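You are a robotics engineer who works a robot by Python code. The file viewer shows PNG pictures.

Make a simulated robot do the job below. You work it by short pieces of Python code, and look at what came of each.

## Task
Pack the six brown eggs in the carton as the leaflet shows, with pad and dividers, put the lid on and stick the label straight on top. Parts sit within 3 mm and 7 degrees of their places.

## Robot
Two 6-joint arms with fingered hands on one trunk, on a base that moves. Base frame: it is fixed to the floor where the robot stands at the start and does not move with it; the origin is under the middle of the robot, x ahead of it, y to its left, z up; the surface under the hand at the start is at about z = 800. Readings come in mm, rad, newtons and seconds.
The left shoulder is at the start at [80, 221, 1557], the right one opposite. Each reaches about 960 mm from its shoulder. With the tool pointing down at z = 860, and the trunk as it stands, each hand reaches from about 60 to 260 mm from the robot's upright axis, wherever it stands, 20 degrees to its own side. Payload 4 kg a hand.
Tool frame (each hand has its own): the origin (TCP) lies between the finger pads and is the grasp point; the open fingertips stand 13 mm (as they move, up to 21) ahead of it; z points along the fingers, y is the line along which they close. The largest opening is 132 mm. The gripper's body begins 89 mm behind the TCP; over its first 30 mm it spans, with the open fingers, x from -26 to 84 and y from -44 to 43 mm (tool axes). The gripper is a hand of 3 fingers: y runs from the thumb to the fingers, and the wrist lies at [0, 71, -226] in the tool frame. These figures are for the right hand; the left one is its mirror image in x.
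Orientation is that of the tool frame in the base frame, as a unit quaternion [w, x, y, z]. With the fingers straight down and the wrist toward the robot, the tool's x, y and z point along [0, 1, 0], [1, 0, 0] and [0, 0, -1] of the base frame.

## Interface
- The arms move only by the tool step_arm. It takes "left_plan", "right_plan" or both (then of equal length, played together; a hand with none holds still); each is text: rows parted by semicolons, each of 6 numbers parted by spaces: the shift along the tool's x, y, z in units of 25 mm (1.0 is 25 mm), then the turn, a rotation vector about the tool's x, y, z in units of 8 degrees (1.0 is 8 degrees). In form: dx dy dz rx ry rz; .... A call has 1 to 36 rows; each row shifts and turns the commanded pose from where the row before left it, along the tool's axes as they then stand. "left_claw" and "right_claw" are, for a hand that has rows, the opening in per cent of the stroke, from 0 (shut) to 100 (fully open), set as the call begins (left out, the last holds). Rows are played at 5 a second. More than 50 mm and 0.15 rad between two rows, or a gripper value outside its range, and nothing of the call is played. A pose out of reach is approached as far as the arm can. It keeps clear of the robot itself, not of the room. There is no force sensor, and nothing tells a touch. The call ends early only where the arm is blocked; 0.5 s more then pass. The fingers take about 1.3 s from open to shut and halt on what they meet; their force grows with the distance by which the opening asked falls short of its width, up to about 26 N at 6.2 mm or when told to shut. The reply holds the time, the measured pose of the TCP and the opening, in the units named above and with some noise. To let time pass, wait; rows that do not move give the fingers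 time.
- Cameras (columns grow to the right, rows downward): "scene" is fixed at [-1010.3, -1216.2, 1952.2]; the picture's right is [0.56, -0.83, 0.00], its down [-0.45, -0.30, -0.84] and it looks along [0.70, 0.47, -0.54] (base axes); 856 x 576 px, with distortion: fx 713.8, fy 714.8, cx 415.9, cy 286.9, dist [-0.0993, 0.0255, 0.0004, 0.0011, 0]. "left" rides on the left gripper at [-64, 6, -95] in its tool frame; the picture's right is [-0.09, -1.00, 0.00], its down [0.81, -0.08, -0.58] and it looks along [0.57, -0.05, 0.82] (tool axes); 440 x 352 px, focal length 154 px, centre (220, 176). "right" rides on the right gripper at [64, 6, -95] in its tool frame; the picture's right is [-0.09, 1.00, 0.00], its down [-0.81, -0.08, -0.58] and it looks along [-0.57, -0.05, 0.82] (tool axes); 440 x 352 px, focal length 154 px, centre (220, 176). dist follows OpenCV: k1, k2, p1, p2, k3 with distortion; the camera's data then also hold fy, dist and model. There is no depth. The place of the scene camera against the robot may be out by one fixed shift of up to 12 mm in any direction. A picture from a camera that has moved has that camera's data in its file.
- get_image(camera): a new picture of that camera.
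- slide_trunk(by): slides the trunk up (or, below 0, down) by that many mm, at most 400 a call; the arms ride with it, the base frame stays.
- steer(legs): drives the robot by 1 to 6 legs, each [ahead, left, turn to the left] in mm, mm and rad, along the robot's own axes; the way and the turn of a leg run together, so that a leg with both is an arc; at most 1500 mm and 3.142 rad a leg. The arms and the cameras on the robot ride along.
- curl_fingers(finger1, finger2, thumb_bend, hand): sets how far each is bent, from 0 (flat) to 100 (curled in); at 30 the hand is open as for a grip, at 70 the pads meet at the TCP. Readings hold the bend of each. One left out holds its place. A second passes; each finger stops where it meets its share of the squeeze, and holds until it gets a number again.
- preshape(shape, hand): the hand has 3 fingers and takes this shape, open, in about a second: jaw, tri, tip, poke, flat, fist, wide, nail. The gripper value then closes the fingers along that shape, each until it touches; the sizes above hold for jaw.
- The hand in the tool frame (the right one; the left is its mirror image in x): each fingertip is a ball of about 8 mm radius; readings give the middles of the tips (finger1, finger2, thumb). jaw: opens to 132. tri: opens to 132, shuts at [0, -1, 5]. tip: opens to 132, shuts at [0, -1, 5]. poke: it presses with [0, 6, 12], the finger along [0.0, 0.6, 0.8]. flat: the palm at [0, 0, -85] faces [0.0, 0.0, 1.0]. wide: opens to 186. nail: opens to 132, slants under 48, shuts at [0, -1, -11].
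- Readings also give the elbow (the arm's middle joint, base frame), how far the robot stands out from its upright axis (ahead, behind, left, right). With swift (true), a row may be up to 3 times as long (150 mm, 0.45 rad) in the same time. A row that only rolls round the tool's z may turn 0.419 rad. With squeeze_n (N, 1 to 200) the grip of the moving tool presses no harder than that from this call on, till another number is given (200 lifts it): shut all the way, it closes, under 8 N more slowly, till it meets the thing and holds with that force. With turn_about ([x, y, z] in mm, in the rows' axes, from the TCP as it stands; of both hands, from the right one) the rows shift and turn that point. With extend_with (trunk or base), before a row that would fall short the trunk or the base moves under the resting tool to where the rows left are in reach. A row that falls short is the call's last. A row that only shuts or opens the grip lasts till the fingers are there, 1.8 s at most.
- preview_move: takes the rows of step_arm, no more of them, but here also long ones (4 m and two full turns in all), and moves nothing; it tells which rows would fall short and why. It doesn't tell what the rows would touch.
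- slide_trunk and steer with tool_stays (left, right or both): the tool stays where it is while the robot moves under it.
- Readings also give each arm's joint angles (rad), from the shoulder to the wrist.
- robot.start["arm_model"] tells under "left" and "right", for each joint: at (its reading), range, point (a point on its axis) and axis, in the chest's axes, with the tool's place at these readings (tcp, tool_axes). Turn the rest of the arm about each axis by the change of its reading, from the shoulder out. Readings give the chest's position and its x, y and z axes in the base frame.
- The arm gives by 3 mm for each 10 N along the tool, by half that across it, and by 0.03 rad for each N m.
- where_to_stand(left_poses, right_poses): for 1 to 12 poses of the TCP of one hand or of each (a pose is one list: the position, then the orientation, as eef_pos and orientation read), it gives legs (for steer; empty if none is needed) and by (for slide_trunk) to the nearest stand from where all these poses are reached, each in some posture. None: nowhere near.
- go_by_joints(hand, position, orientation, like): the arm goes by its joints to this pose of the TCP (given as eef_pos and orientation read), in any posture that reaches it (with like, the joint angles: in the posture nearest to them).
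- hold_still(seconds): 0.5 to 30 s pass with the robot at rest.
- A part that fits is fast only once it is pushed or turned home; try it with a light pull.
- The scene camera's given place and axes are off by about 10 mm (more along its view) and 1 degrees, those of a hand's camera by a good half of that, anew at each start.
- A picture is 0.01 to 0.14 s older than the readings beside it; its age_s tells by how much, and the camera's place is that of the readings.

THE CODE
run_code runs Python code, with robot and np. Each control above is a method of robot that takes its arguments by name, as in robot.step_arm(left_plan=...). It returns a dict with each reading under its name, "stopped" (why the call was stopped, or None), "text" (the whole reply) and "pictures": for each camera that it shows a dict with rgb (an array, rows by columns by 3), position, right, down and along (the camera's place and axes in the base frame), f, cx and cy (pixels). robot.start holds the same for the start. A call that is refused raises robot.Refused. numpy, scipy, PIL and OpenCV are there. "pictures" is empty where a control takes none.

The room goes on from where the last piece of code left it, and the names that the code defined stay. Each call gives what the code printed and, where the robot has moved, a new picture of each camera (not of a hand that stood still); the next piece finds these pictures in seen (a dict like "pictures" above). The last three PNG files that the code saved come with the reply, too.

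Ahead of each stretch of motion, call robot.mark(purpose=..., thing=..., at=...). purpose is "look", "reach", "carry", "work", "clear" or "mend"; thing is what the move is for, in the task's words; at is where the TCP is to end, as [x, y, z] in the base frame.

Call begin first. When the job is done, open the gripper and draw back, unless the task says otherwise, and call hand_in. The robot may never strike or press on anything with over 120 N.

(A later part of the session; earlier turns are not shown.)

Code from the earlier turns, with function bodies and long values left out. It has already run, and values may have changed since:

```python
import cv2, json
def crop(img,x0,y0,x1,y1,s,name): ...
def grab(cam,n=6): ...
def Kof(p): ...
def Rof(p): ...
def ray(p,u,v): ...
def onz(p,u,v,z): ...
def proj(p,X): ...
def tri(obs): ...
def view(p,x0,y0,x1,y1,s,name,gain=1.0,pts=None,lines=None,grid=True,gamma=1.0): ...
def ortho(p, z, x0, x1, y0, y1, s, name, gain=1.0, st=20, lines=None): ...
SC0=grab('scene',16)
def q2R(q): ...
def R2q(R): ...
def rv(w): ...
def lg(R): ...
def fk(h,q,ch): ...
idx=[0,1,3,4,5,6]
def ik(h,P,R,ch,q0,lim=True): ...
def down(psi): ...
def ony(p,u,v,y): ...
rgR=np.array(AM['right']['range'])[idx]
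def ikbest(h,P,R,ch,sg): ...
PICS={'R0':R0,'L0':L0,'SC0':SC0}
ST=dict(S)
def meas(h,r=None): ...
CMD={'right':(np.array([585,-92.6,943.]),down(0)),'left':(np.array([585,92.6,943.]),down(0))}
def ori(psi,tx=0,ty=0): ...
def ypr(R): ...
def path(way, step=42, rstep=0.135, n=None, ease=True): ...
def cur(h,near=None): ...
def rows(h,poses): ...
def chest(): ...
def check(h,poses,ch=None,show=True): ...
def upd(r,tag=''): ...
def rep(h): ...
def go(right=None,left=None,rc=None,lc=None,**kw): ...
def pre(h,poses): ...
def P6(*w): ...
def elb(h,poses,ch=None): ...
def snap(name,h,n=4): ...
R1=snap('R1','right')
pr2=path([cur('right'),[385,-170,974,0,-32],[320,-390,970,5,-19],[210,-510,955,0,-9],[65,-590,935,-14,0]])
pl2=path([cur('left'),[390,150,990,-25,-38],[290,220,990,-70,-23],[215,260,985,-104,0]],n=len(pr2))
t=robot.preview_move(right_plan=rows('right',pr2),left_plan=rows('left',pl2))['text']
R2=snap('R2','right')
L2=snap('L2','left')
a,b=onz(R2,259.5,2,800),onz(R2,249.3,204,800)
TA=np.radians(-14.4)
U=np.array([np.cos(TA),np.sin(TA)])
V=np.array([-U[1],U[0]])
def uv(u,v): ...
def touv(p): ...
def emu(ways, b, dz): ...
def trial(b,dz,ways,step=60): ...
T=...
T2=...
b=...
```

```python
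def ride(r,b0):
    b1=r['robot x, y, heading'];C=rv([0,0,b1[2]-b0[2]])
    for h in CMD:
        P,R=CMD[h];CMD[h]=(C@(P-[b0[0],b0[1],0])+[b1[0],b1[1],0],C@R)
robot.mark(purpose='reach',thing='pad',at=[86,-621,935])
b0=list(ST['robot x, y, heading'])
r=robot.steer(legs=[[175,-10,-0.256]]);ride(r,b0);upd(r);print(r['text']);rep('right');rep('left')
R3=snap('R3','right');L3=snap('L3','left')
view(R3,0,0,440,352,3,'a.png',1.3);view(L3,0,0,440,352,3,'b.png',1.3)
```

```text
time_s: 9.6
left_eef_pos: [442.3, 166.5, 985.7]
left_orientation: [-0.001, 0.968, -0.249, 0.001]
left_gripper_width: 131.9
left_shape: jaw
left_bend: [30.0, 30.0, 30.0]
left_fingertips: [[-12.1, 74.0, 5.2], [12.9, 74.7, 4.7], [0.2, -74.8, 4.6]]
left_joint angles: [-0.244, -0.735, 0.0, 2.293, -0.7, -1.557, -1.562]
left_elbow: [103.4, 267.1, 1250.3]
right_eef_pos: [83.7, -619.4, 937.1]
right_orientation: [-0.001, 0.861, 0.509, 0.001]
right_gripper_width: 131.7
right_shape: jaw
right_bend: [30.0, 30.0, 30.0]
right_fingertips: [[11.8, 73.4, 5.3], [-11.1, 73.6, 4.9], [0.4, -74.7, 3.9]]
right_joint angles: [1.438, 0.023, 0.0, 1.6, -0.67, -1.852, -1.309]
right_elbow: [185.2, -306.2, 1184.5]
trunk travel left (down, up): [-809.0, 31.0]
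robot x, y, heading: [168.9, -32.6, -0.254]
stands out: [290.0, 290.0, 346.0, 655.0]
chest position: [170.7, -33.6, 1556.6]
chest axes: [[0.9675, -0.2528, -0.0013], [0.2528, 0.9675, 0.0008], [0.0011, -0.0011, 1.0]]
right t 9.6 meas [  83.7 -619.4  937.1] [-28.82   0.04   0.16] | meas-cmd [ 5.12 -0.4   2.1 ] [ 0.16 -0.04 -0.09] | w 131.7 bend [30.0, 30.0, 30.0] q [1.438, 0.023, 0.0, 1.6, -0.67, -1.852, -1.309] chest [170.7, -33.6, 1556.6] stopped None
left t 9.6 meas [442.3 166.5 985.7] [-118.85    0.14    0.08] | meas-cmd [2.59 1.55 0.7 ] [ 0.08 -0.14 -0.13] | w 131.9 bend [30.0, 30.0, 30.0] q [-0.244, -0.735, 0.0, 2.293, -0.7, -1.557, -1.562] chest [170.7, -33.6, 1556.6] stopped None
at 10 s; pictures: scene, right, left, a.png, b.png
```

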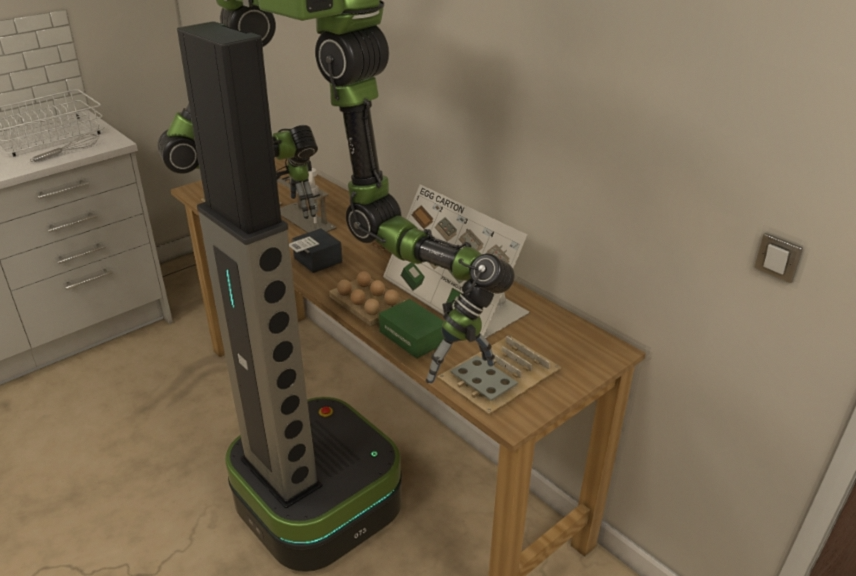

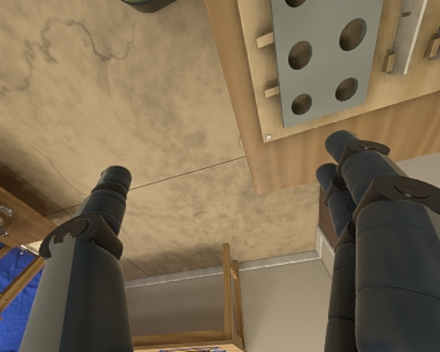

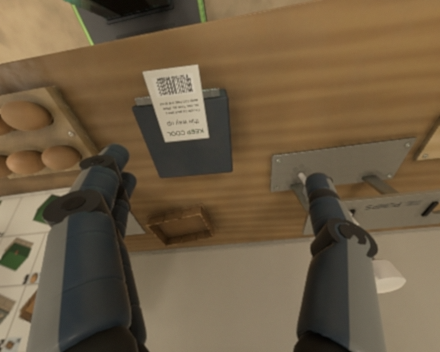

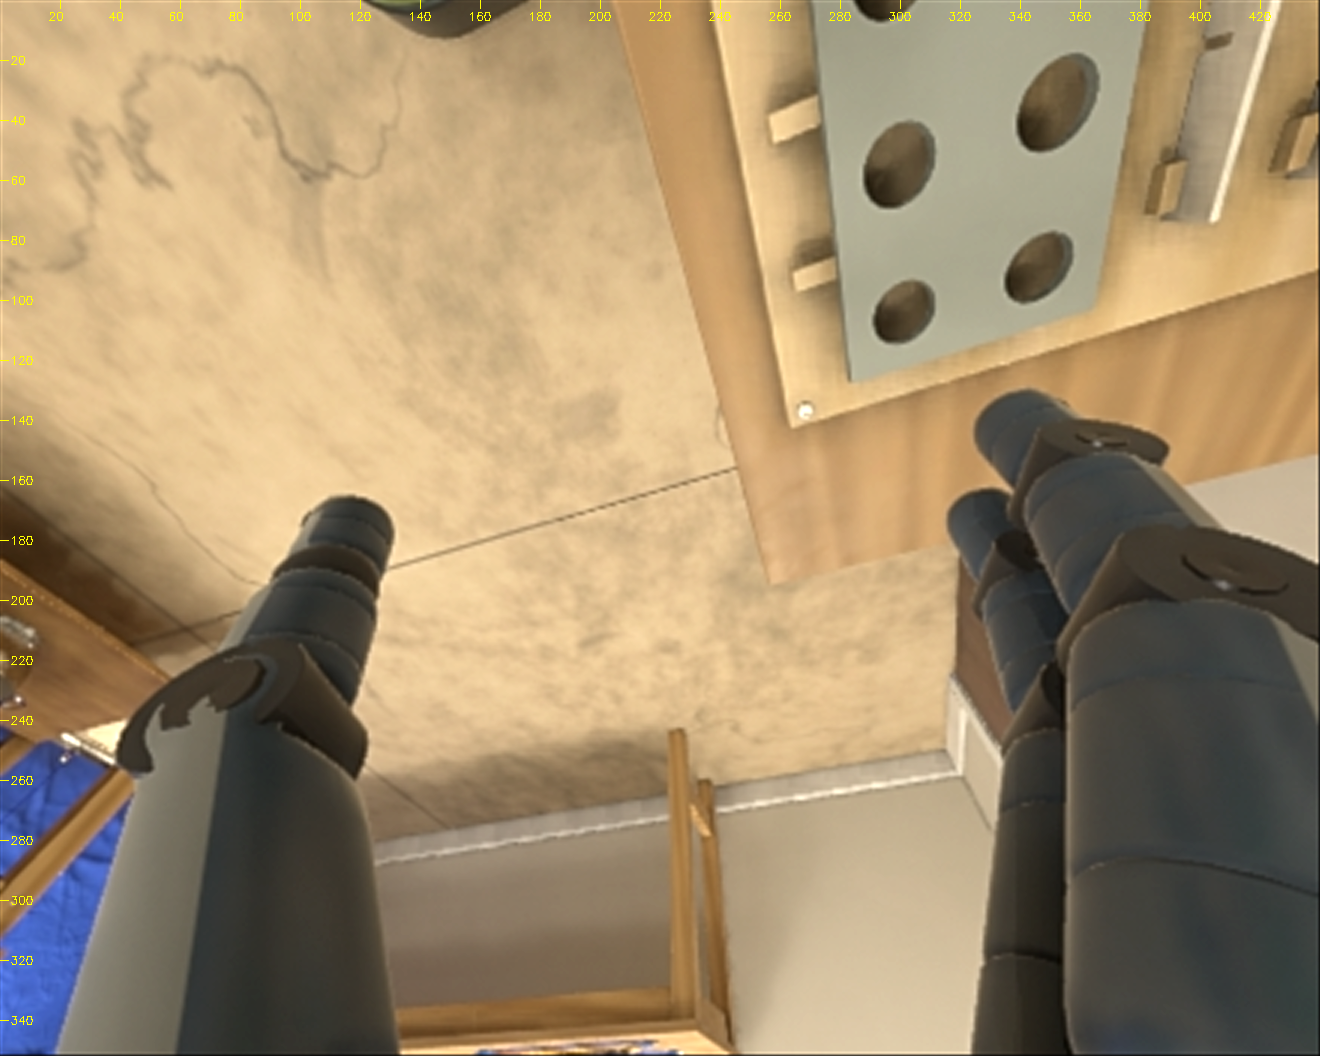

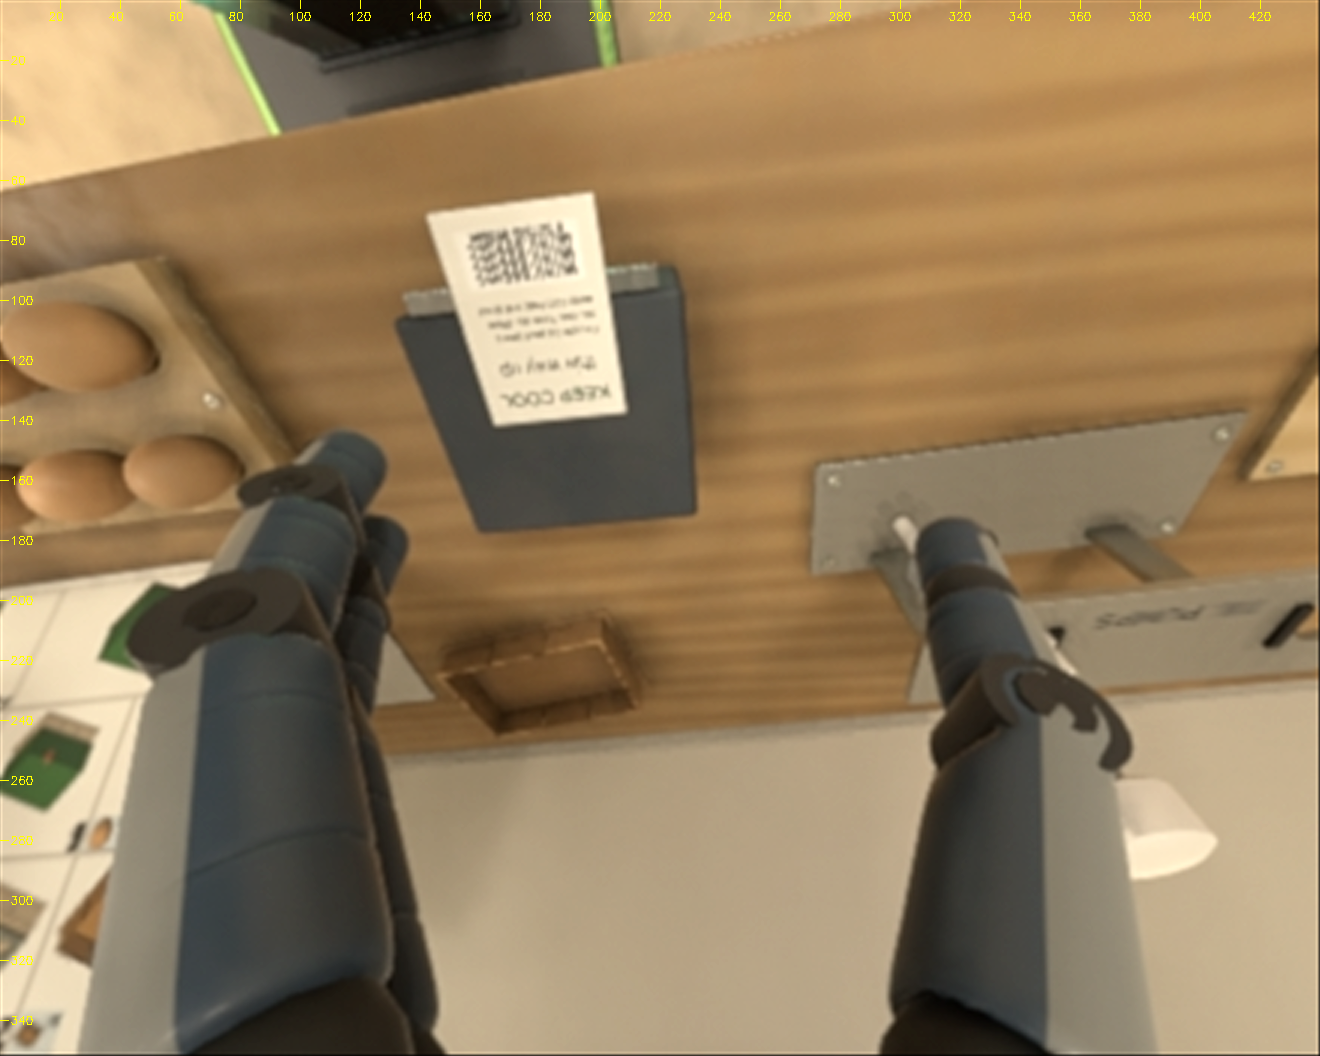

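```python
def chest():
    a=ST['chest axes'][0];return list(ST['chest position'])+[np.arctan2(a[1],a[0])]
def sync(h,wp=1.0,wr=1.0):
    P,R=meas(h);p,r=CMD[h];CMD[h]=(p+wp*(P-p),rv(wr*lg(R@r.T))@r)
CMD['right']=P6(84,-619.4,936.5,-28.75);CMD['left']=P6(442.3,166.3,985.7,-118.8)
pr=path([cur('right'),[170,-612,915,-31],[222,-612,875,-32]])
pl=path([cur('left'),uv(315,300)+[975,-104]],n=len(pr))
check('right',pr+[P6(222,-615,815,-32)]);check('left',pl)
t=robot.preview_move(right_plan=rows('right',pr),left_plan=rows('left',pl))['text'];print(t)
if 'every row' in t:
    robot.mark(purpose='reach',thing='pad',at=[222,-612,875])
    r=go(pr,pl,rc=30)
    print(ST['right_fingertips'])
    R4=snap('R4','right');L4=snap('L4','left')
    view(R4,0,0,440,352,3,'a.png',1.3);view(L4,0,0,440,352,3,'b.png',1.3)
```

```text
right 6 0.11/5 0.07/5 0.04/5 0.06/5 0.08/5 0.26/5 [ 1.08  0.13  0.    1.09 -0.48 -1.75 -0.73]
left 5 0.27/3 0.27/3 0.26/3 0.26/3 0.26/3 [-0.01 -0.89  0.    2.3  -0.7  -1.47 -1.45]
every row is in reach
left fingertips at the last pose, as now bent (base frame): [[349.0, 143.0, 969.0], [372.0, 138.0, 969.0], [397.0, 285.0, 970.0]]
right fingertips at the last pose, as now bent (base frame): [[288.0, -640.0, 870.0], [275.0, -660.0, 870.0], [155.0, -571.0, 871.0]]
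right t 11.7 meas [ 219.6 -609.8  874.8] [-32.1   -0.21   0.15] | meas-cmd [-2.4  2.2 -0.2] [ 0.01 -0.26 -0.1 ] | w 38.7 bend [59.0, 59.0, 58.0] q [1.089, 0.051, 0.0, 1.388, -0.503, -1.927, -0.845] chest [169.5, -32.5, 1556.4] stopped None
left t 11.7 meas [379.  211.2 974.6] [-104.02    0.14    0.21] | meas-cmd [-0.71 -1.04 -0.4 ] [ 0.09 -0.24 -0.02] | w 131.9 bend [30.0, 30.0, 30.0] q [-0.04, -0.895, 0.0, 2.302, -0.702, -1.477, -1.424] chest [169.5, -32.5, 1556.4] stopped None
[[12.2, 26.3, 5.3], [-11.6, 27.3, 5.5], [-0.1, -28.0, 4.0]]
at 12 s; pictures: scene, right, left, a.png, b.png
```

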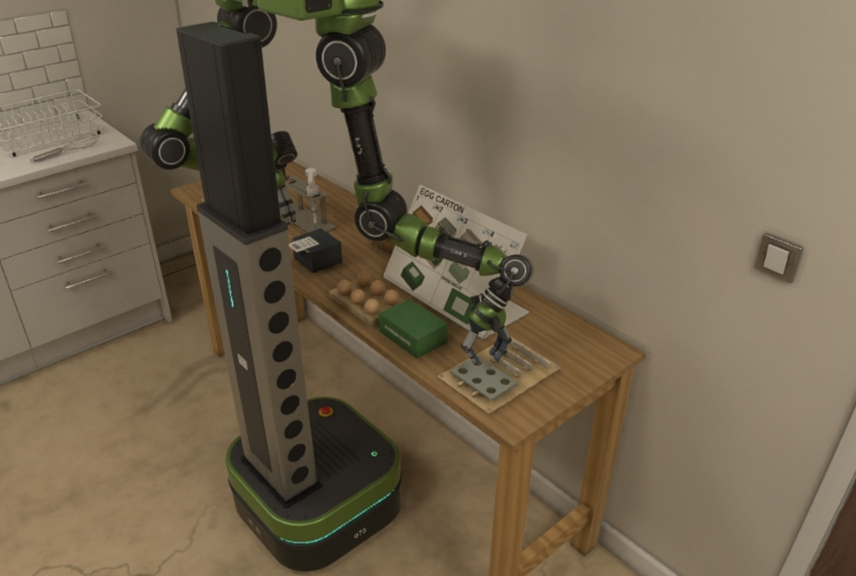

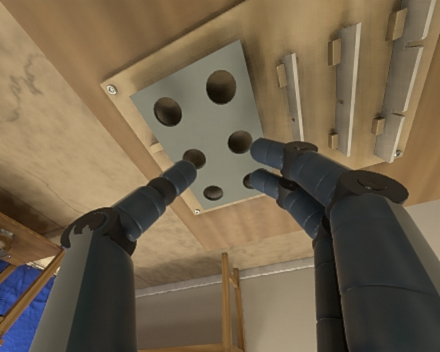

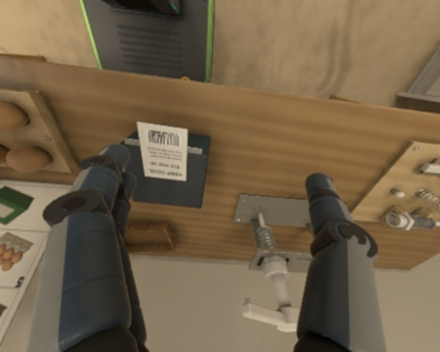

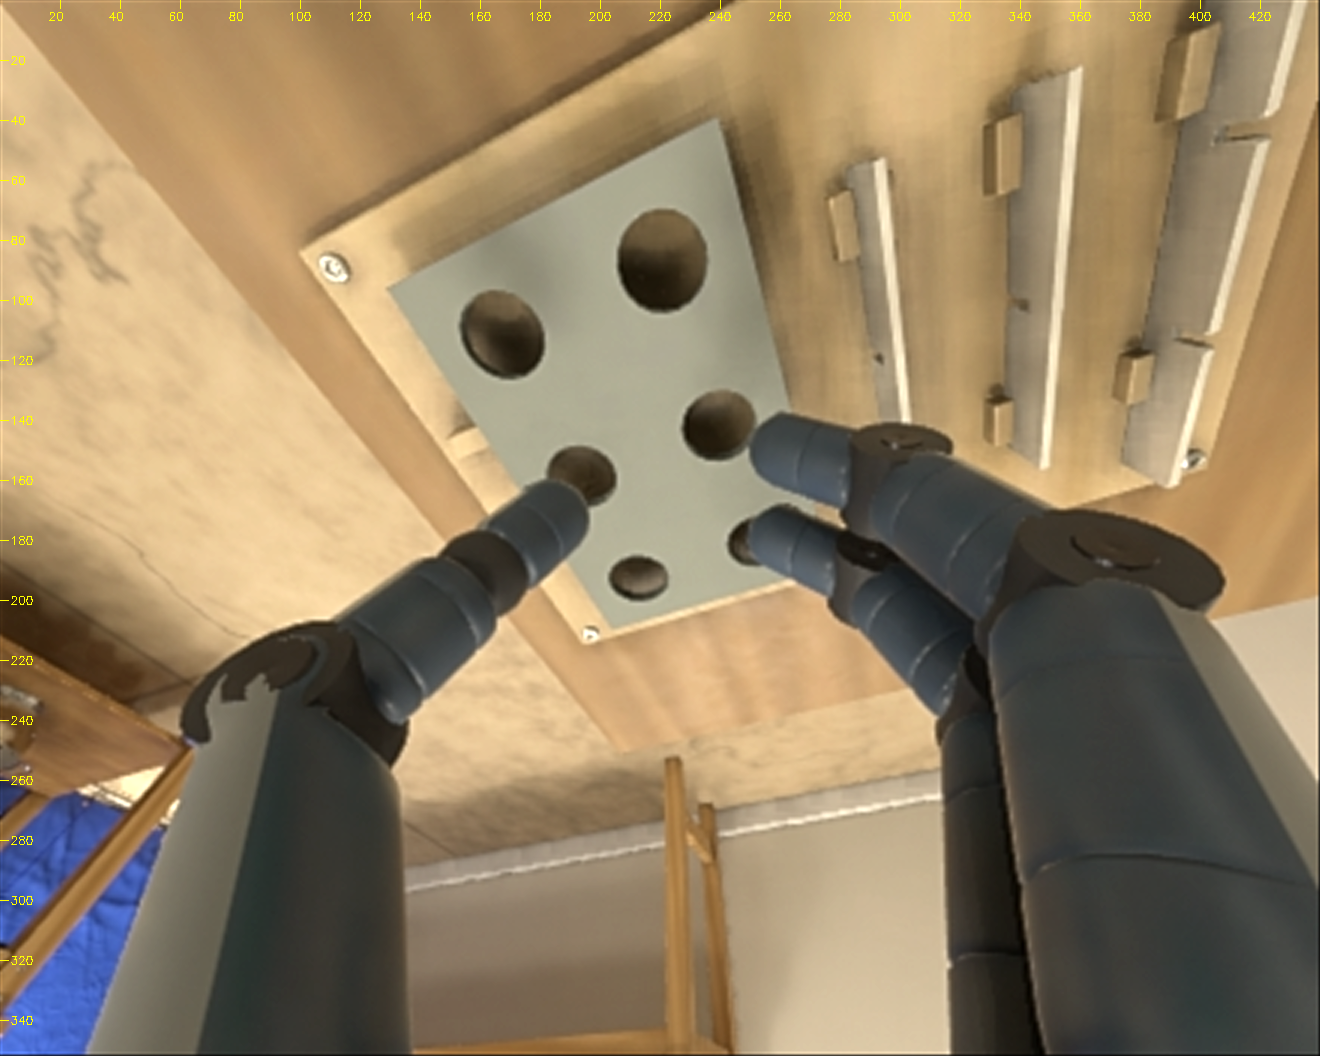

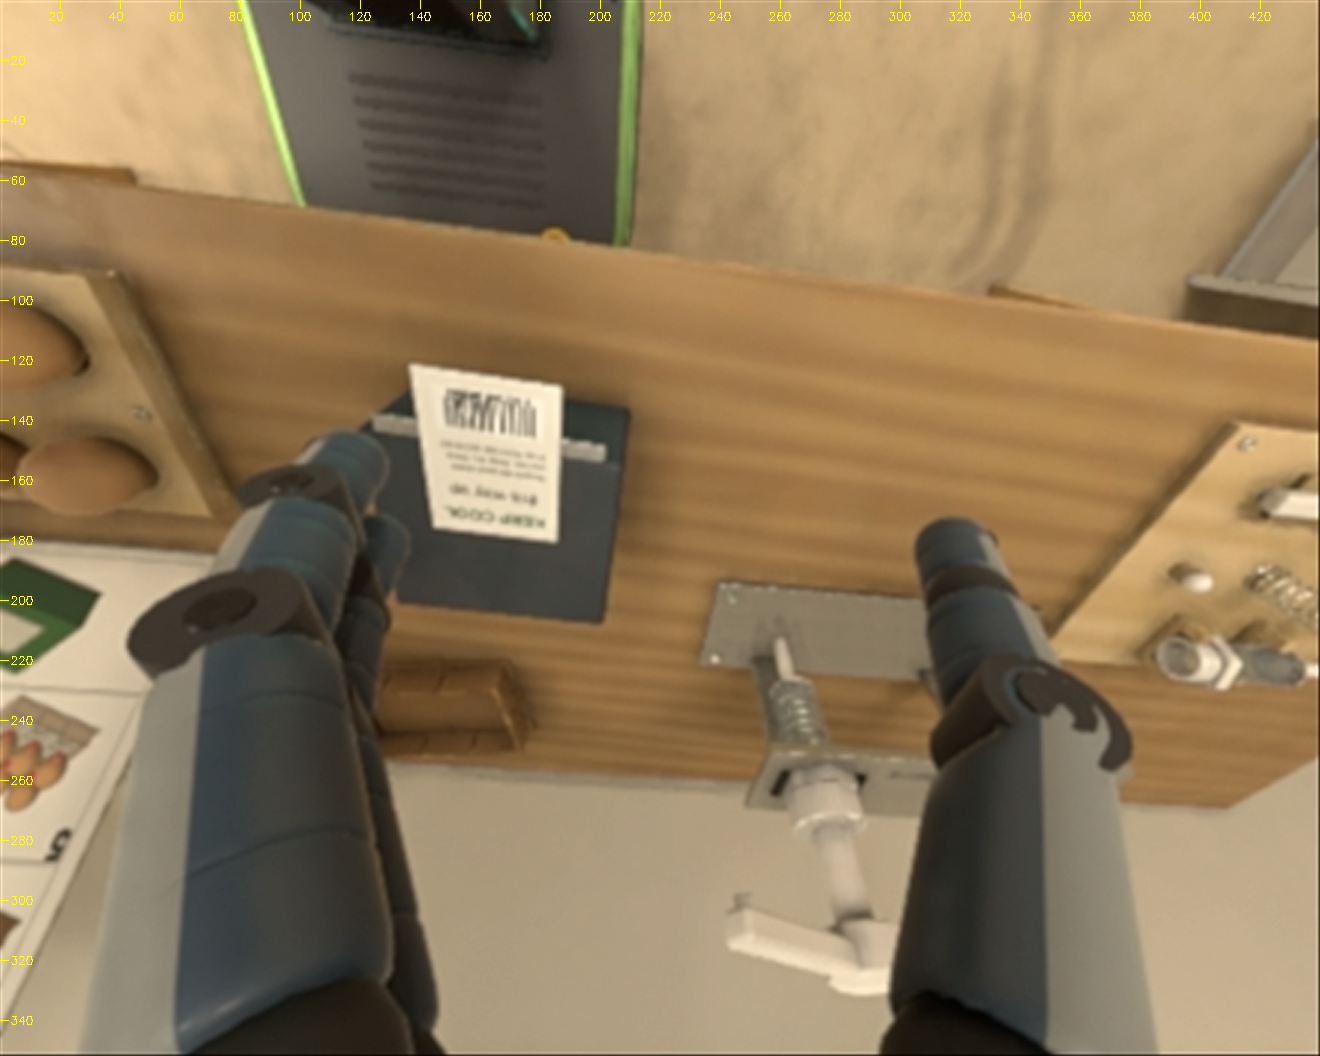

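```python
for n,p in PICS.items():
    if 'meas' not in p: continue
    P,R=p['meas'];M=R.T@Rof(p).T
    sg=1 if p['h']=='right' else -1
    f=fk(p['h'],p['q'],p['ch'])
    print(n,'cam in tool',R.T@(p['position']-P),'world off',p['position']-P-R@[64*sg,6,-95],np.round(M.T,4)[[0,2]].tolist(),'fk-meas',f[0]-P)
view(R4,150,120,300,215,9,'a.png',1.8)
view(R4,270,0,440,170,7,'b.png',1.4)
```

```text
R0 cam in tool [ 62.09   6.49 -93.1 ] world off [ 0.49 -1.91 -1.9 ] [[-0.0939, 0.9956, 0.0002], [-0.5727, -0.0541, 0.818]] fk-meas [-1.95  3.16  3.71]
L0 cam in tool [-65.9    3.83 -94.01] world off [-2.17 -1.9  -0.98] [[-0.0933, -0.9956, 0.0006], [0.5716, -0.0531, 0.8188]] fk-meas [-5.5   1.99  3.66]
R1 cam in tool [ 62.1    5.5  -94.85] world off [-0.33 -1.9  -0.4 ] [[-0.0955, 0.9954, 0.0001], [-0.5729, -0.055, 0.8178]] fk-meas [-3.52  0.59  1.31]
L1 cam in tool [-64.81   5.11 -94.02] world off [-0.3  -0.77 -1.32] [[-0.094, -0.9956, -0.0012], [0.5737, -0.0551, 0.8172]] fk-meas [-3.21  0.69  0.88]
R2 cam in tool [ 62.3    6.13 -94.39] world off [-0.29 -1.68 -0.61] [[-0.0918, 0.9958, 0.0006], [-0.5727, -0.0533, 0.818]] fk-meas [-0.92  0.88 -0.64]
L2 cam in tool [-62.88   6.01 -94.35] world off [ 1.08 -0.29 -0.64] [[-0.0948, -0.9955, -0.0003], [0.5718, -0.0547, 0.8185]] fk-meas [-3.36  0.3  -0.96]
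R3 cam in tool [ 60.42   4.73 -93.04] world off [-2.84 -2.52 -1.97] [[-0.0923, 0.9957, 0.0004], [-0.5745, -0.0536, 0.8167]] fk-meas [-3.33 -0.44  0.19]
L3 cam in tool [-63.16   7.35 -94.91] world off [ 0.08 -1.59 -0.09] [[-0.0925, -0.9957, 0.0016], [0.5726, -0.0519, 0.8182]] fk-meas [-3.39 -0.01  0.34]
R4 cam in tool [ 61.04   6.   -93.82] world off [-1.57 -2.51 -1.18] [[-0.0923, 0.9957, -0.002], [-0.5722, -0.0514, 0.8185]] fk-meas [-2.93  0.52  1.48]
L4 cam in tool [-61.98   6.88 -93.85] world off [ 1.75 -1.34 -1.15] [[-0.0927, -0.9957, 0.0013], [0.5713, -0.0521, 0.8191]] fk-meas [-2.21  1.18 -0.48]
at 12 s; pictures: a.png, b.png
```

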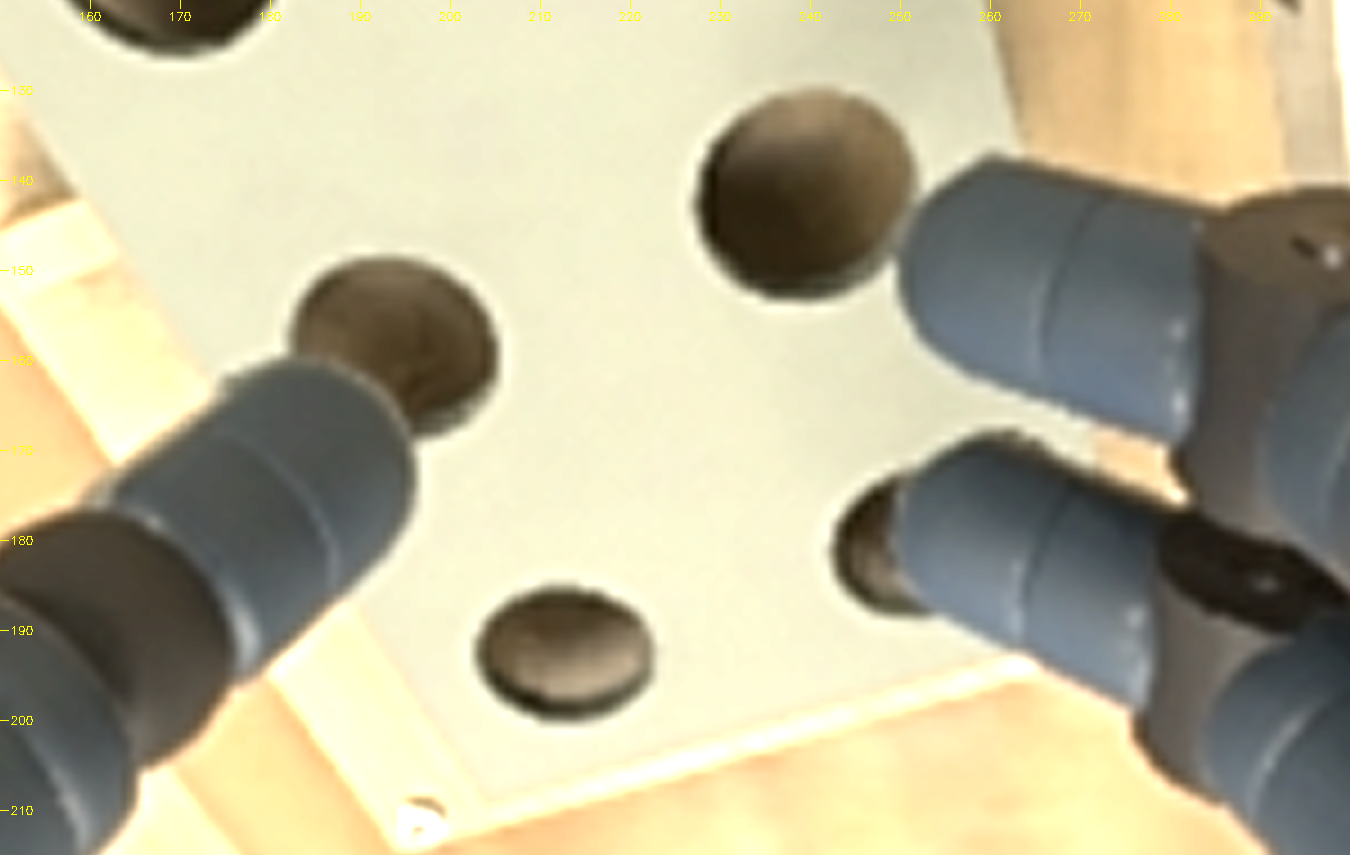

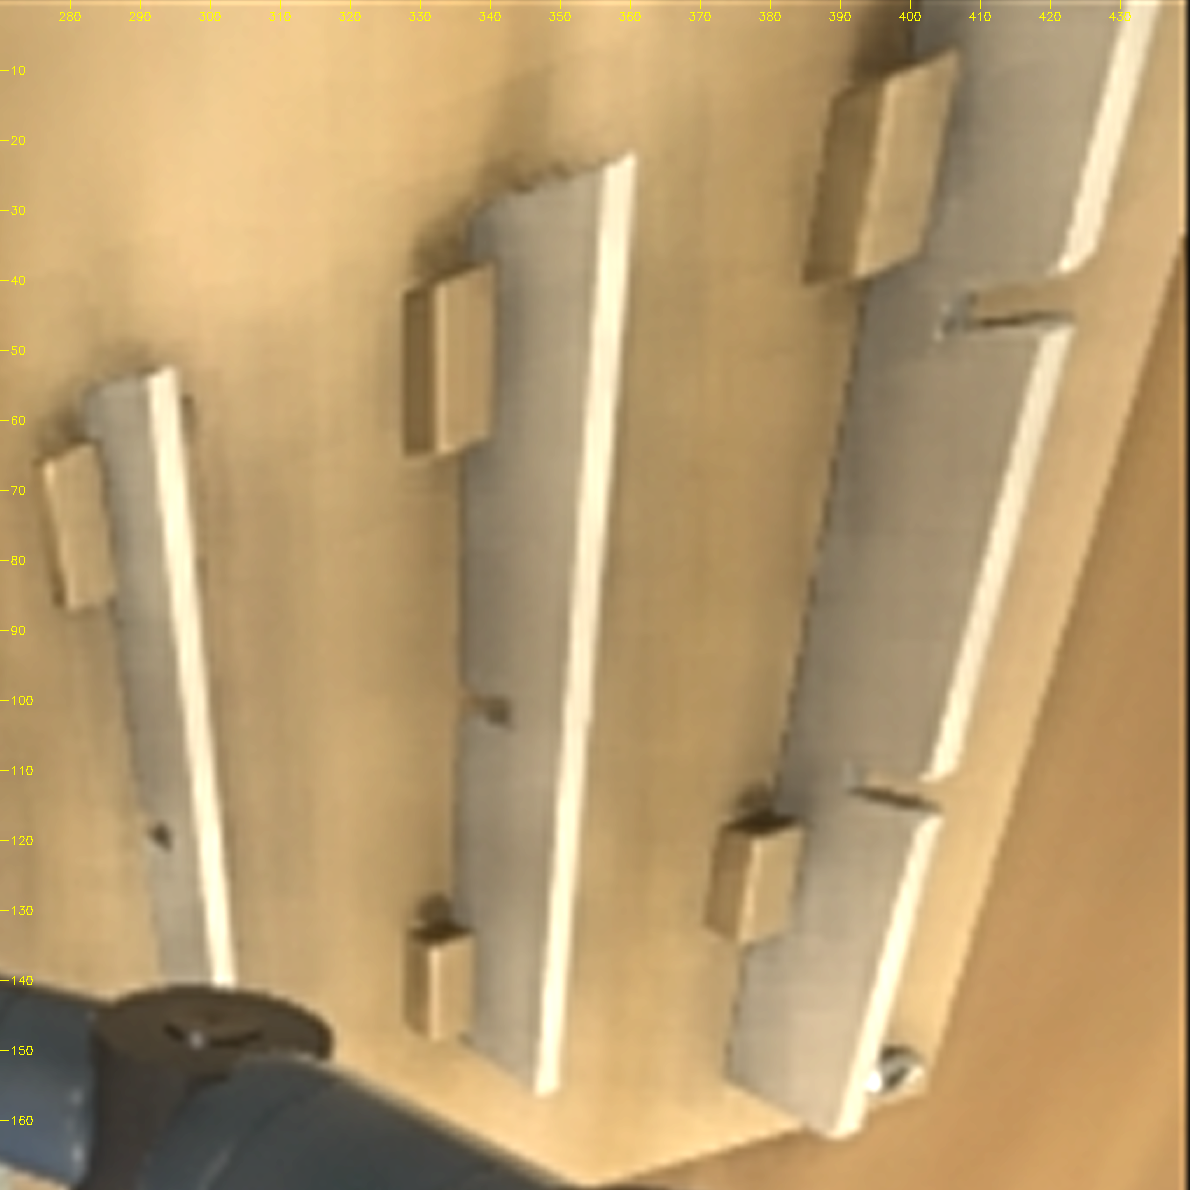

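```python
for a,b in((R2,L2),(R3,L3)):
    print(Rof(a)@(b['position']-a['position']),np.degrees(lg(Rof(a)@Rof(b).T)), '| eef',a['meas'][1].T@(b['meas'][0]-a['meas'][0]),np.degrees(lg(a['meas'][1].T@b['meas'][1])))
from scipy.ndimage import map_coordinates,gaussian_filter1d
def prof(img,p,n,ts):
    xy=p[None]+ts[:,None]*n[None]
    return np.stack([map_coordinates(img[...,c],[xy[:,1],xy[:,0]],order=3,mode='nearest',prefilter=False) for c in range(img.shape[2])],1)
from scipy.ndimage import spline_filter
def simg(p):
    if '_s' not in p: p['_s']=np.stack([spline_filter(p['rgb'][...,c].astype(float),3,mode='nearest') for c in range(3)],-1)
    return p['_s']
def edgept(p,q,n,rng=2.5,pol=0,w=None,thr=4,along=1):
    img=simg(p);ts=np.arange(-rng-1,rng+1.01,.1);t=np.array([-n[1],n[0]])
    pr=np.mean([prof(img,q+t*k*.7,n,ts) for k in range(-along,along+1)],0)
    g=gaussian_filter1d(pr,4,axis=0,order=1)*10
    if w is not None: s=g@np.array(w)*(pol or 1)
    elif pol: s=g.mean(1)*pol
    else: s=np.linalg.norm(g,axis=1)/3**.5
    m=np.abs(ts)<=rng;k=np.where(m)[0][np.argmax(s[m])]
    if s[k]<thr or abs(ts[k])>=rng-.05: return None
    d=(s[k-1]-s[k+1])/(2*(s[k-1]-2*s[k]+s[k+1])+1e-9)
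    return q+n*(ts[k]+.1*d)
def trace(p,poly,sp=2.0,closed=False,**kw):
    # edge points along a pixel polyline; normal is to the right of travel (image coords)
    poly=np.array(poly,float);out=[]
    if closed: poly=np.r_[poly,poly[:1]]
    L=np.r_[0,np.cumsum(np.linalg.norm(np.diff(poly,axis=0),axis=1))]
    f=lambda s:np.array([np.interp(s,L,poly[:,0]),np.interp(s,L,poly[:,1])])
    H,W=p['rgb'].shape[:2]
    for s in np.arange(sp/2,L[-1],sp):
        q=f(s);t=f(min(s+1,L[-1]))-f(max(s-1,0));t/=np.linalg.norm(t)
        if not(2<q[0]<W-3 and 2<q[1]<H-3): continue
        e=edgept(p,q,np.array([-t[1],t[0]]),**kw)
        if e is not None: out.append(e)
    return np.array(out).reshape(-1,2)
TIP={}
TIP['R2',0]=trace(R2,[(329.5,153),(325.5,148),(324.3,143),(326,138),(331,133.5),(337,130.5),(343,129.7)],1.5,rng=2,along=0)
TIP['R2',1]=trace(R2,[(317,177),(315.5,172),(317,168),(321,164.5),(327,162.8),(332,163)],1.5,rng=2,along=0)
TIP['R2',2]=trace(R2,[(109,167.3),(115,165),(121,165.7),(127,168.5),(130.5,174),(131,180)],1.5,rng=2,along=0)
TIP['R4',0]=trace(R4,[(257,160.5),(252.5,157),(250,152),(250.3,147),(253,143),(257,139.7)],1.5,rng=1.5,along=0)
TIP['R4',1]=trace(R4,[(252,186),(249.5,182),(249.2,177),(251.5,172.5),(256,169.5)],1.5,rng=1.5,along=0)
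TIP['R4',2]=trace(R4,[(180,160),(185,159.7),(190,162),(194.5,167),(196.3,173),(194.5,179)],1.5,rng=1.5,along=0)
TIP['L2',0]=trace(L2,[(108,145),(114,143.3),(121,145),(126,149),(128.7,154),(127.5,160)],1.5,rng=2.5,along=0)
TIP['L2',1]=trace(L2,[(123,171.5),(128,171.7),(133,174.5),(135.7,179),(135.3,184)],1.5,rng=2.5,along=0)
TIP['L2',2]=trace(L2,[(305,187),(305.3,181),(308,176),(313,173),(319,172.5),(325,174)],1.5,rng=2.5,along=0)
view(R4,150,120,300,215,8,'a.png',1.5,pts=np.vstack([TIP['R4',k] for k in range(3)]))
view(R2,90,120,360,200,5,'b.png',1.5,pts=np.vstack([TIP['R2',k] for k in range(3)]))
view(L2,90,130,360,210,5,'c.png',1.5,pts=np.vstack([TIP['L2',k] for k in range(3)]))
```

```text
[-204.31 -608.94 -487.09] [ -0.15  57.91 -82.24] | eef [861.83 -62.7  -48.52] [-0.17  0.07 90.12]
[-205.52 -607.97 -488.12] [ -0.11  57.96 -82.19] | eef [861.55 -64.69 -46.19] [-0.11  0.08 90.03]
at 12 s; pictures: a.png, b.png, c.png
```

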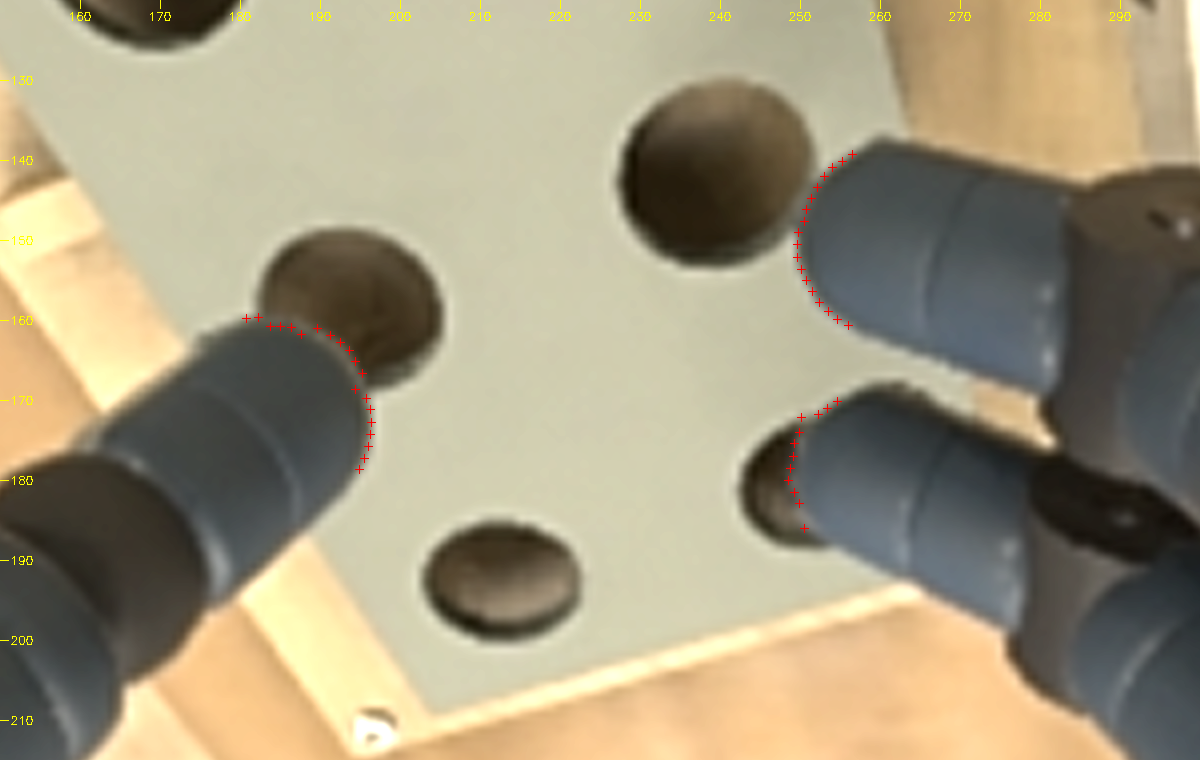

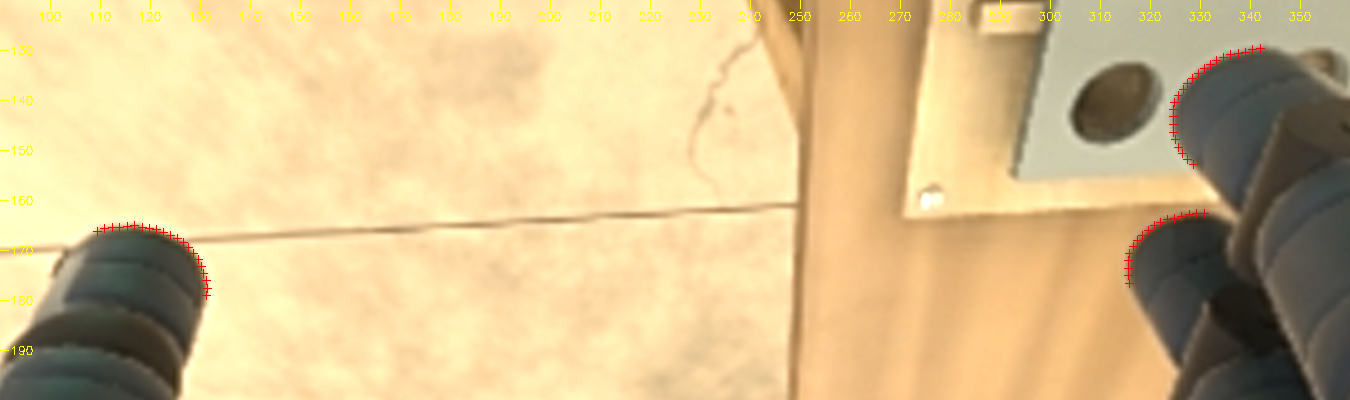

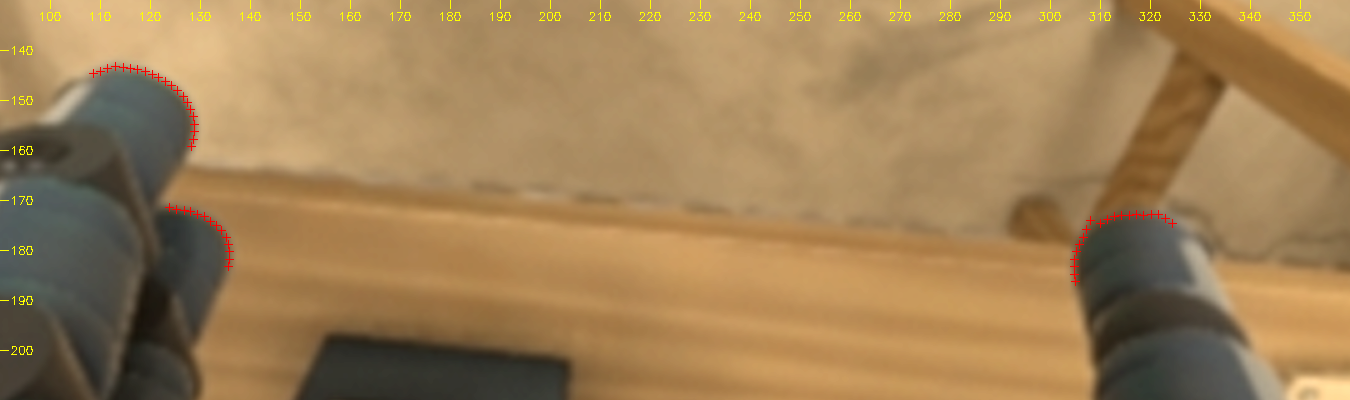

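```python
def onm(r,a):
    a=np.array(a)/np.linalg.norm(a);r=np.array(r);r=r-a*(r@a);r/=np.linalg.norm(r);return np.array([r,np.cross(a,r),a]).T
MN={'right':(np.array([64,6,-95.]),onm([-.093,.9957,0],[-.5727,-.0535,.818])),'left':(np.array([-64,6,-95.]),onm([-.093,-.9957,0],[.5727,-.0535,.818]))}
def tcps():
    # best TCP pose per picture: mean of the reading and of the pose behind the camera's data
    ps=[p for p in PICS.values() if 'meas' in p];A=[];b=[]
    for p in ps:
        P,R=p['meas'];k=0 if p['h']=='right' else 3;a=np.zeros((3,9));a[:,k:k+3]=R;a[:,6:]=np.eye(3);A.append(a);b.append(p['position']-P-R@MN[p['h']][0])
    x=np.linalg.lstsq(np.vstack(A+[np.eye(9)*.8]),np.r_[np.concatenate(b),np.zeros(9)],rcond=None)[0]
    for p,a,bb in zip(ps,A,b):
        P,R=p['meas'];R2_=Rof(p).T@MN[p['h']][1].T
        p['T']=(P+.5*(bb-a@x),rv(.5*lg(R2_@R.T))@R)
    return x
print(tcps())
X={};PRI={}
def par(n,v,s=None):
    X[n]=np.array(v,float)
    if s is not None: PRI[n]=(np.array(v,float),np.array(s,float)*np.ones(len(v)))
for h in MN: par('m'+h,np.zeros(6),[4,4,4,8,8,8]);par('k'+h,[154.4,219.7,175.7],[.3,.4,.4])
par('mscene',np.zeros(6),[12,12,12,17,17,17]);par('tipr',[8,8],[.5,.5])
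def tool(n,X=X):
    P,R=PICS[n]['T'];d=X.get('d'+n,np.zeros(6));return P+d[:3],rv(d[3:]/1000)@R
def mount(h,X=X):
    m=X['m'+h];return MN[h][0]+m[:3],MN[h][1]@rv(m[3:]/1000)
def cam(n,X=X,intool=False):
    p=PICS[n]
    if 'h' not in p:
        m=X['mscene'];return p['position']+m[:3],Rof(p).T@rv(m[3:]/1000),None
    t,M=mount(p['h'],X)
    if intool: return t,M,X['k'+p['h']]
    P,R=tool(n,X);return P+R@t,R@M,X['k'+p['h']]
def pj(c,Xs):
    q=(np.atleast_2d(Xs)-c[0])@c[1];x=q[:,0]/q[:,2];y=q[:,1]/q[:,2]
    if c[2] is None:
        k=SC0['dist'];r2=x*x+y*y;rad=1+k[0]*r2+k[1]*r2*r2
        x,y=x*rad+2*k[2]*x*y+k[3]*(r2+2*x*x),y*rad+k[2]*(r2+2*y*y)+2*k[3]*x*y
        return np.c_[x*SC0['f']+SC0['cx'],y*SC0['fy']+SC0['cy']]
    return np.c_[x*c[2][0]+c[2][1],y*c[2][0]+c[2][2]]
def rays(c,uv_):
    uv_=np.atleast_2d(np.array(uv_,float))
    if c[2] is None: n=cv2.undistortPoints(uv_[:,None],Kof(SC0),SC0['dist'])[:,0]
    else: n=(uv_-c[2][1:])/c[2][0]
    r=np.c_[n,np.ones(len(n))]@c[1].T;return r/np.linalg.norm(r,axis=1)[:,None]
def bz(n,uv_,z,intool=False):
    c=cam(n,X,intool);r=rays(c,uv_);return c[0]+r*((z-c[0][2])/r[:,2])[:,None]
def cal(n,intool=False):
    c=cam(n,X,intool);p={k:v for k,v in PICS[n].items()};p['position']=c[0];p['right'],p['down'],p['along']=c[1].T
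    if c[2] is not None: p['f'],p['cx'],p['cy']=c[2]
    return p
BL={}  # name -> (params used, function)
def use(n):
    p=PICS[n]
    if 'h' not in p: return ['mscene']
    if 'T' not in p: tcps()
    if 'd'+n not in X: par('d'+n,np.zeros(6),[.55,.55,.55,.9,.9,.9])
    return ['m'+p['h'],'k'+p['h'],'d'+n]
def addtip(n,k,pts,pos=None):
    h=PICS[n]['h'];pn=f'tip{n}{k}';par(pn,PICS[n]['tips'][k] if pos is None else pos,.5)
    def f(X):
        c=cam(n,X,True);d=X[pn]-c[0];D=np.linalg.norm(d)
        return (np.arccos(np.clip(rays(c,pts)@d/D,-1,1))-np.arcsin(X['tipr'][int(k==2)]/D))*154/.35*min(1,(6/len(pts))**.5)
    BL[pn]=(['m'+h,'k'+h,pn,'tipr'],f)
def addpt(name,obs,sig=.5,z=None):
    if name not in X:
        A=np.zeros((3,3));b=np.zeros(3)
        for n,u,v in obs:
            use(n);c=cam(n);r=rays(c,[u,v])[0];M=np.eye(3)-np.outer(r,r);A+=M;b+=M@c[0]
        par(name,np.linalg.solve(A,b))
    for n,u,v in obs:
        BL[name+'@'+n]=(use(n)+[name],lambda X,n=n,u=u,v=v:(pj(cam(n,X),X[name])[0]-[u,v])/sig)
def addcurve(name,n,deps,fun,sig=.3,intool=False,neff=5,keep=None,**kw):
    # fun(X) -> sample points (N,3) along a curve; edges are searched across it
    us=use(n);p=PICS[n];q=pj(cam(n,X,intool),fun(X));t=np.gradient(q,axis=0);t/=np.linalg.norm(t,axis=1)[:,None];nn=np.c_[-t[:,1],t[:,0]]
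    H,W=p['rgb'].shape[:2];I=[];E=[]
    for i in range(len(q)):
        if not(2<q[i,0]<W-3 and 2<q[i,1]<H-3) or (keep and not keep(q[i])): continue
        e=edgept(p,q[i],nn[i],**kw)
        if e is not None: I.append(i);E.append(e)
    key=name+'@'+n
    if len(I)<2: BL.pop(key,None);EP.pop(key,None);return
    E=np.array(E);N=nn[I];EP[key]=E;w=min(1,(neff/len(I))**.5)/sig
    BL[key]=((us[:2] if intool else us)+deps,lambda X:((pj(cam(n,X,intool),fun(X)[I])-E)*N).sum(1)*w)
EP={}
def solve(free=None,blocks=None,it=8,show=True):
    B={k:v for k,v in BL.items() if (blocks is None or blocks(k))}
    names=[n for n in X if (free is None or n in free) and any(n in b[0] for b in B.values())]
    B={k:v for k,v in B.items() if any(n in names for n in v[0])}
    off=dict(zip(names,np.r_[0,np.cumsum([len(X[n]) for n in names])]));N=sum(len(X[n]) for n in names)
    for _ in range(it):
        H=np.eye(N)*1e-6;g=np.zeros(N)
        for k,(deps,f) in B.items():
            r=f(X);cols=[];J=[]
            for n in dict.fromkeys(deps):
                if n not in off: continue
                for i in range(len(X[n])):
                    X[n][i]+=1e-3;J.append((f(X)-r)/1e-3);X[n][i]-=1e-3;cols.append(off[n]+i)
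            J=np.array(J).T;w=1/(1+(r/(2.0 if _>1 else 6))**2)
            H[np.ix_(cols,cols)]+=J.T@(J*w[:,None]);g[cols]+=J.T@(r*w)
        for n in names:
            if n in PRI:
                m,s=PRI[n];i=np.arange(len(m))+off[n];H[i,i]+=1/s**2;g[i]+=(X[n]-m)/s**2
        d=-np.linalg.solve(H,g)
        for n in names: X[n]+=d[off[n]:off[n]+len(X[n])]
        if np.abs(d).max()<.01 and _>2: break
    sd=np.sqrt(np.diag(np.linalg.inv(H)));global SD;SD={n:sd[off[n]:off[n]+len(X[n])] for n in names}
    if show:
        bad={k:round(float(np.sqrt(np.mean(f(X)**2))),1) for k,(d_,f) in B.items()}
        print('rms',round(float(np.mean(list(bad.values()))),2),{k:v for k,v in bad.items() if v>1.8})
def pp(*ns):
    for n in ns: print(n,X[n],'+-',SD.get(n))
def F2(o,loc):
    # o: x,y,z,yaw(deg); loc: (N,3) in the object's frame
    return np.atleast_2d(loc)@rv([0,0,np.radians(o[3])]).T+o[:3]
def seg(a,b,n=16): return np.linspace(np.array(a,float),np.array(b,float),n)
def ep(n): return np.vstack([v for k,v in EP.items() if k.endswith('@'+n)])
for (n,k),pts in TIP.items(): addtip(n,k,pts)
# pad: x,y,z(top),yaw ; dims: pitch u, pitch v, hole r, half u, half v
par('pad',[222,-615,816,-15]);par('padd',[52,52,13.3,50,76])
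H0={'R2':{(0,2):(340,48),(1,2):(391,44),(0,1):(324.5,101),(1,1):(367.5,98),(0,0):(313,140.5)},'R3':{(0,1):(300,54.7),(1,1):(352.7,34),(0,0):(301.5,104),(1,0):(346.5,89)},'R4':{(0,2):(167.5,111.3),(1,2):(221,86.5),(1,1):(239.7,141.3),(0,1):(193.7,158.3),(0,0):(213,192.5)}}
for n,d in H0.items():
    for (i,j),q in d.items():
        BL[f'hole0{i}{j}@{n}']=(use(n)+['pad','padd'],lambda X,n=n,i=i,j=j,q=q:(pj(cam(n,X),F2(X['pad'],[(i-.5)*X['padd'][0],(j-1)*X['padd'][1],0]))[0]-q)/1.0)
addpt('scrNR',[('R2',276.3,160),('R3',268.7,137),('R4',196.8,211.3),('SC0',488.8,409.3)],.6)
addpt('scrNL',[('R2',300,10.7),('R4',111.3,89.3),('SC0',441.5,375.6)],.6)
addpt('scrFR',[('R4',397.8,152.8),('SC0',556.3,365.3)],.8)
addpt('shelfleg',[('R2',192,242.5),('R3',225.8,243),('R4',224.3,252.5)],.8)
solve();pp('mright','mleft','kright','tipr','pad','padd','scrNR','scrNL','shelfleg')
```

```text
[-0.79 -0.16  0.66  0.71 -0.83  0.29 -0.41 -1.51 -0.48]
rms 0.22 {}
mright [-6.63 -2.63 10.13 -0.31 -0.89 -2.54] +- [0.67 0.72 0.67 5.89 4.83 3.19]
mleft [-3.19  0.98  4.63 -0.35 -4.13  2.75] +- [0.89 1.28 0.84 7.7  7.45 4.1 ]
kright [154.46 219.69 175.72] +- [0.3  0.39 0.39]
tipr [7.89 8.62] +- [0.19 0.22]
pad [ 209.66 -613.9   821.97  -15.44] +- [0.7  0.81 1.26 0.42]
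padd [48.67 48.63 13.3  50.   76.  ] +- [   0.59    0.45 1000.   1000.   1000.  ]
scrNR [ 124.86 -677.25  808.51] +- [0.9  1.15 1.5 ]
scrNL [ 168.63 -518.79  807.24] +- [0.87 0.86 1.34]
shelfleg [ -778.75 -2008.74    -8.9 ] +- [63.33 97.31 70.17]
at 12 s; pictures: none, as the robot has not moved
```

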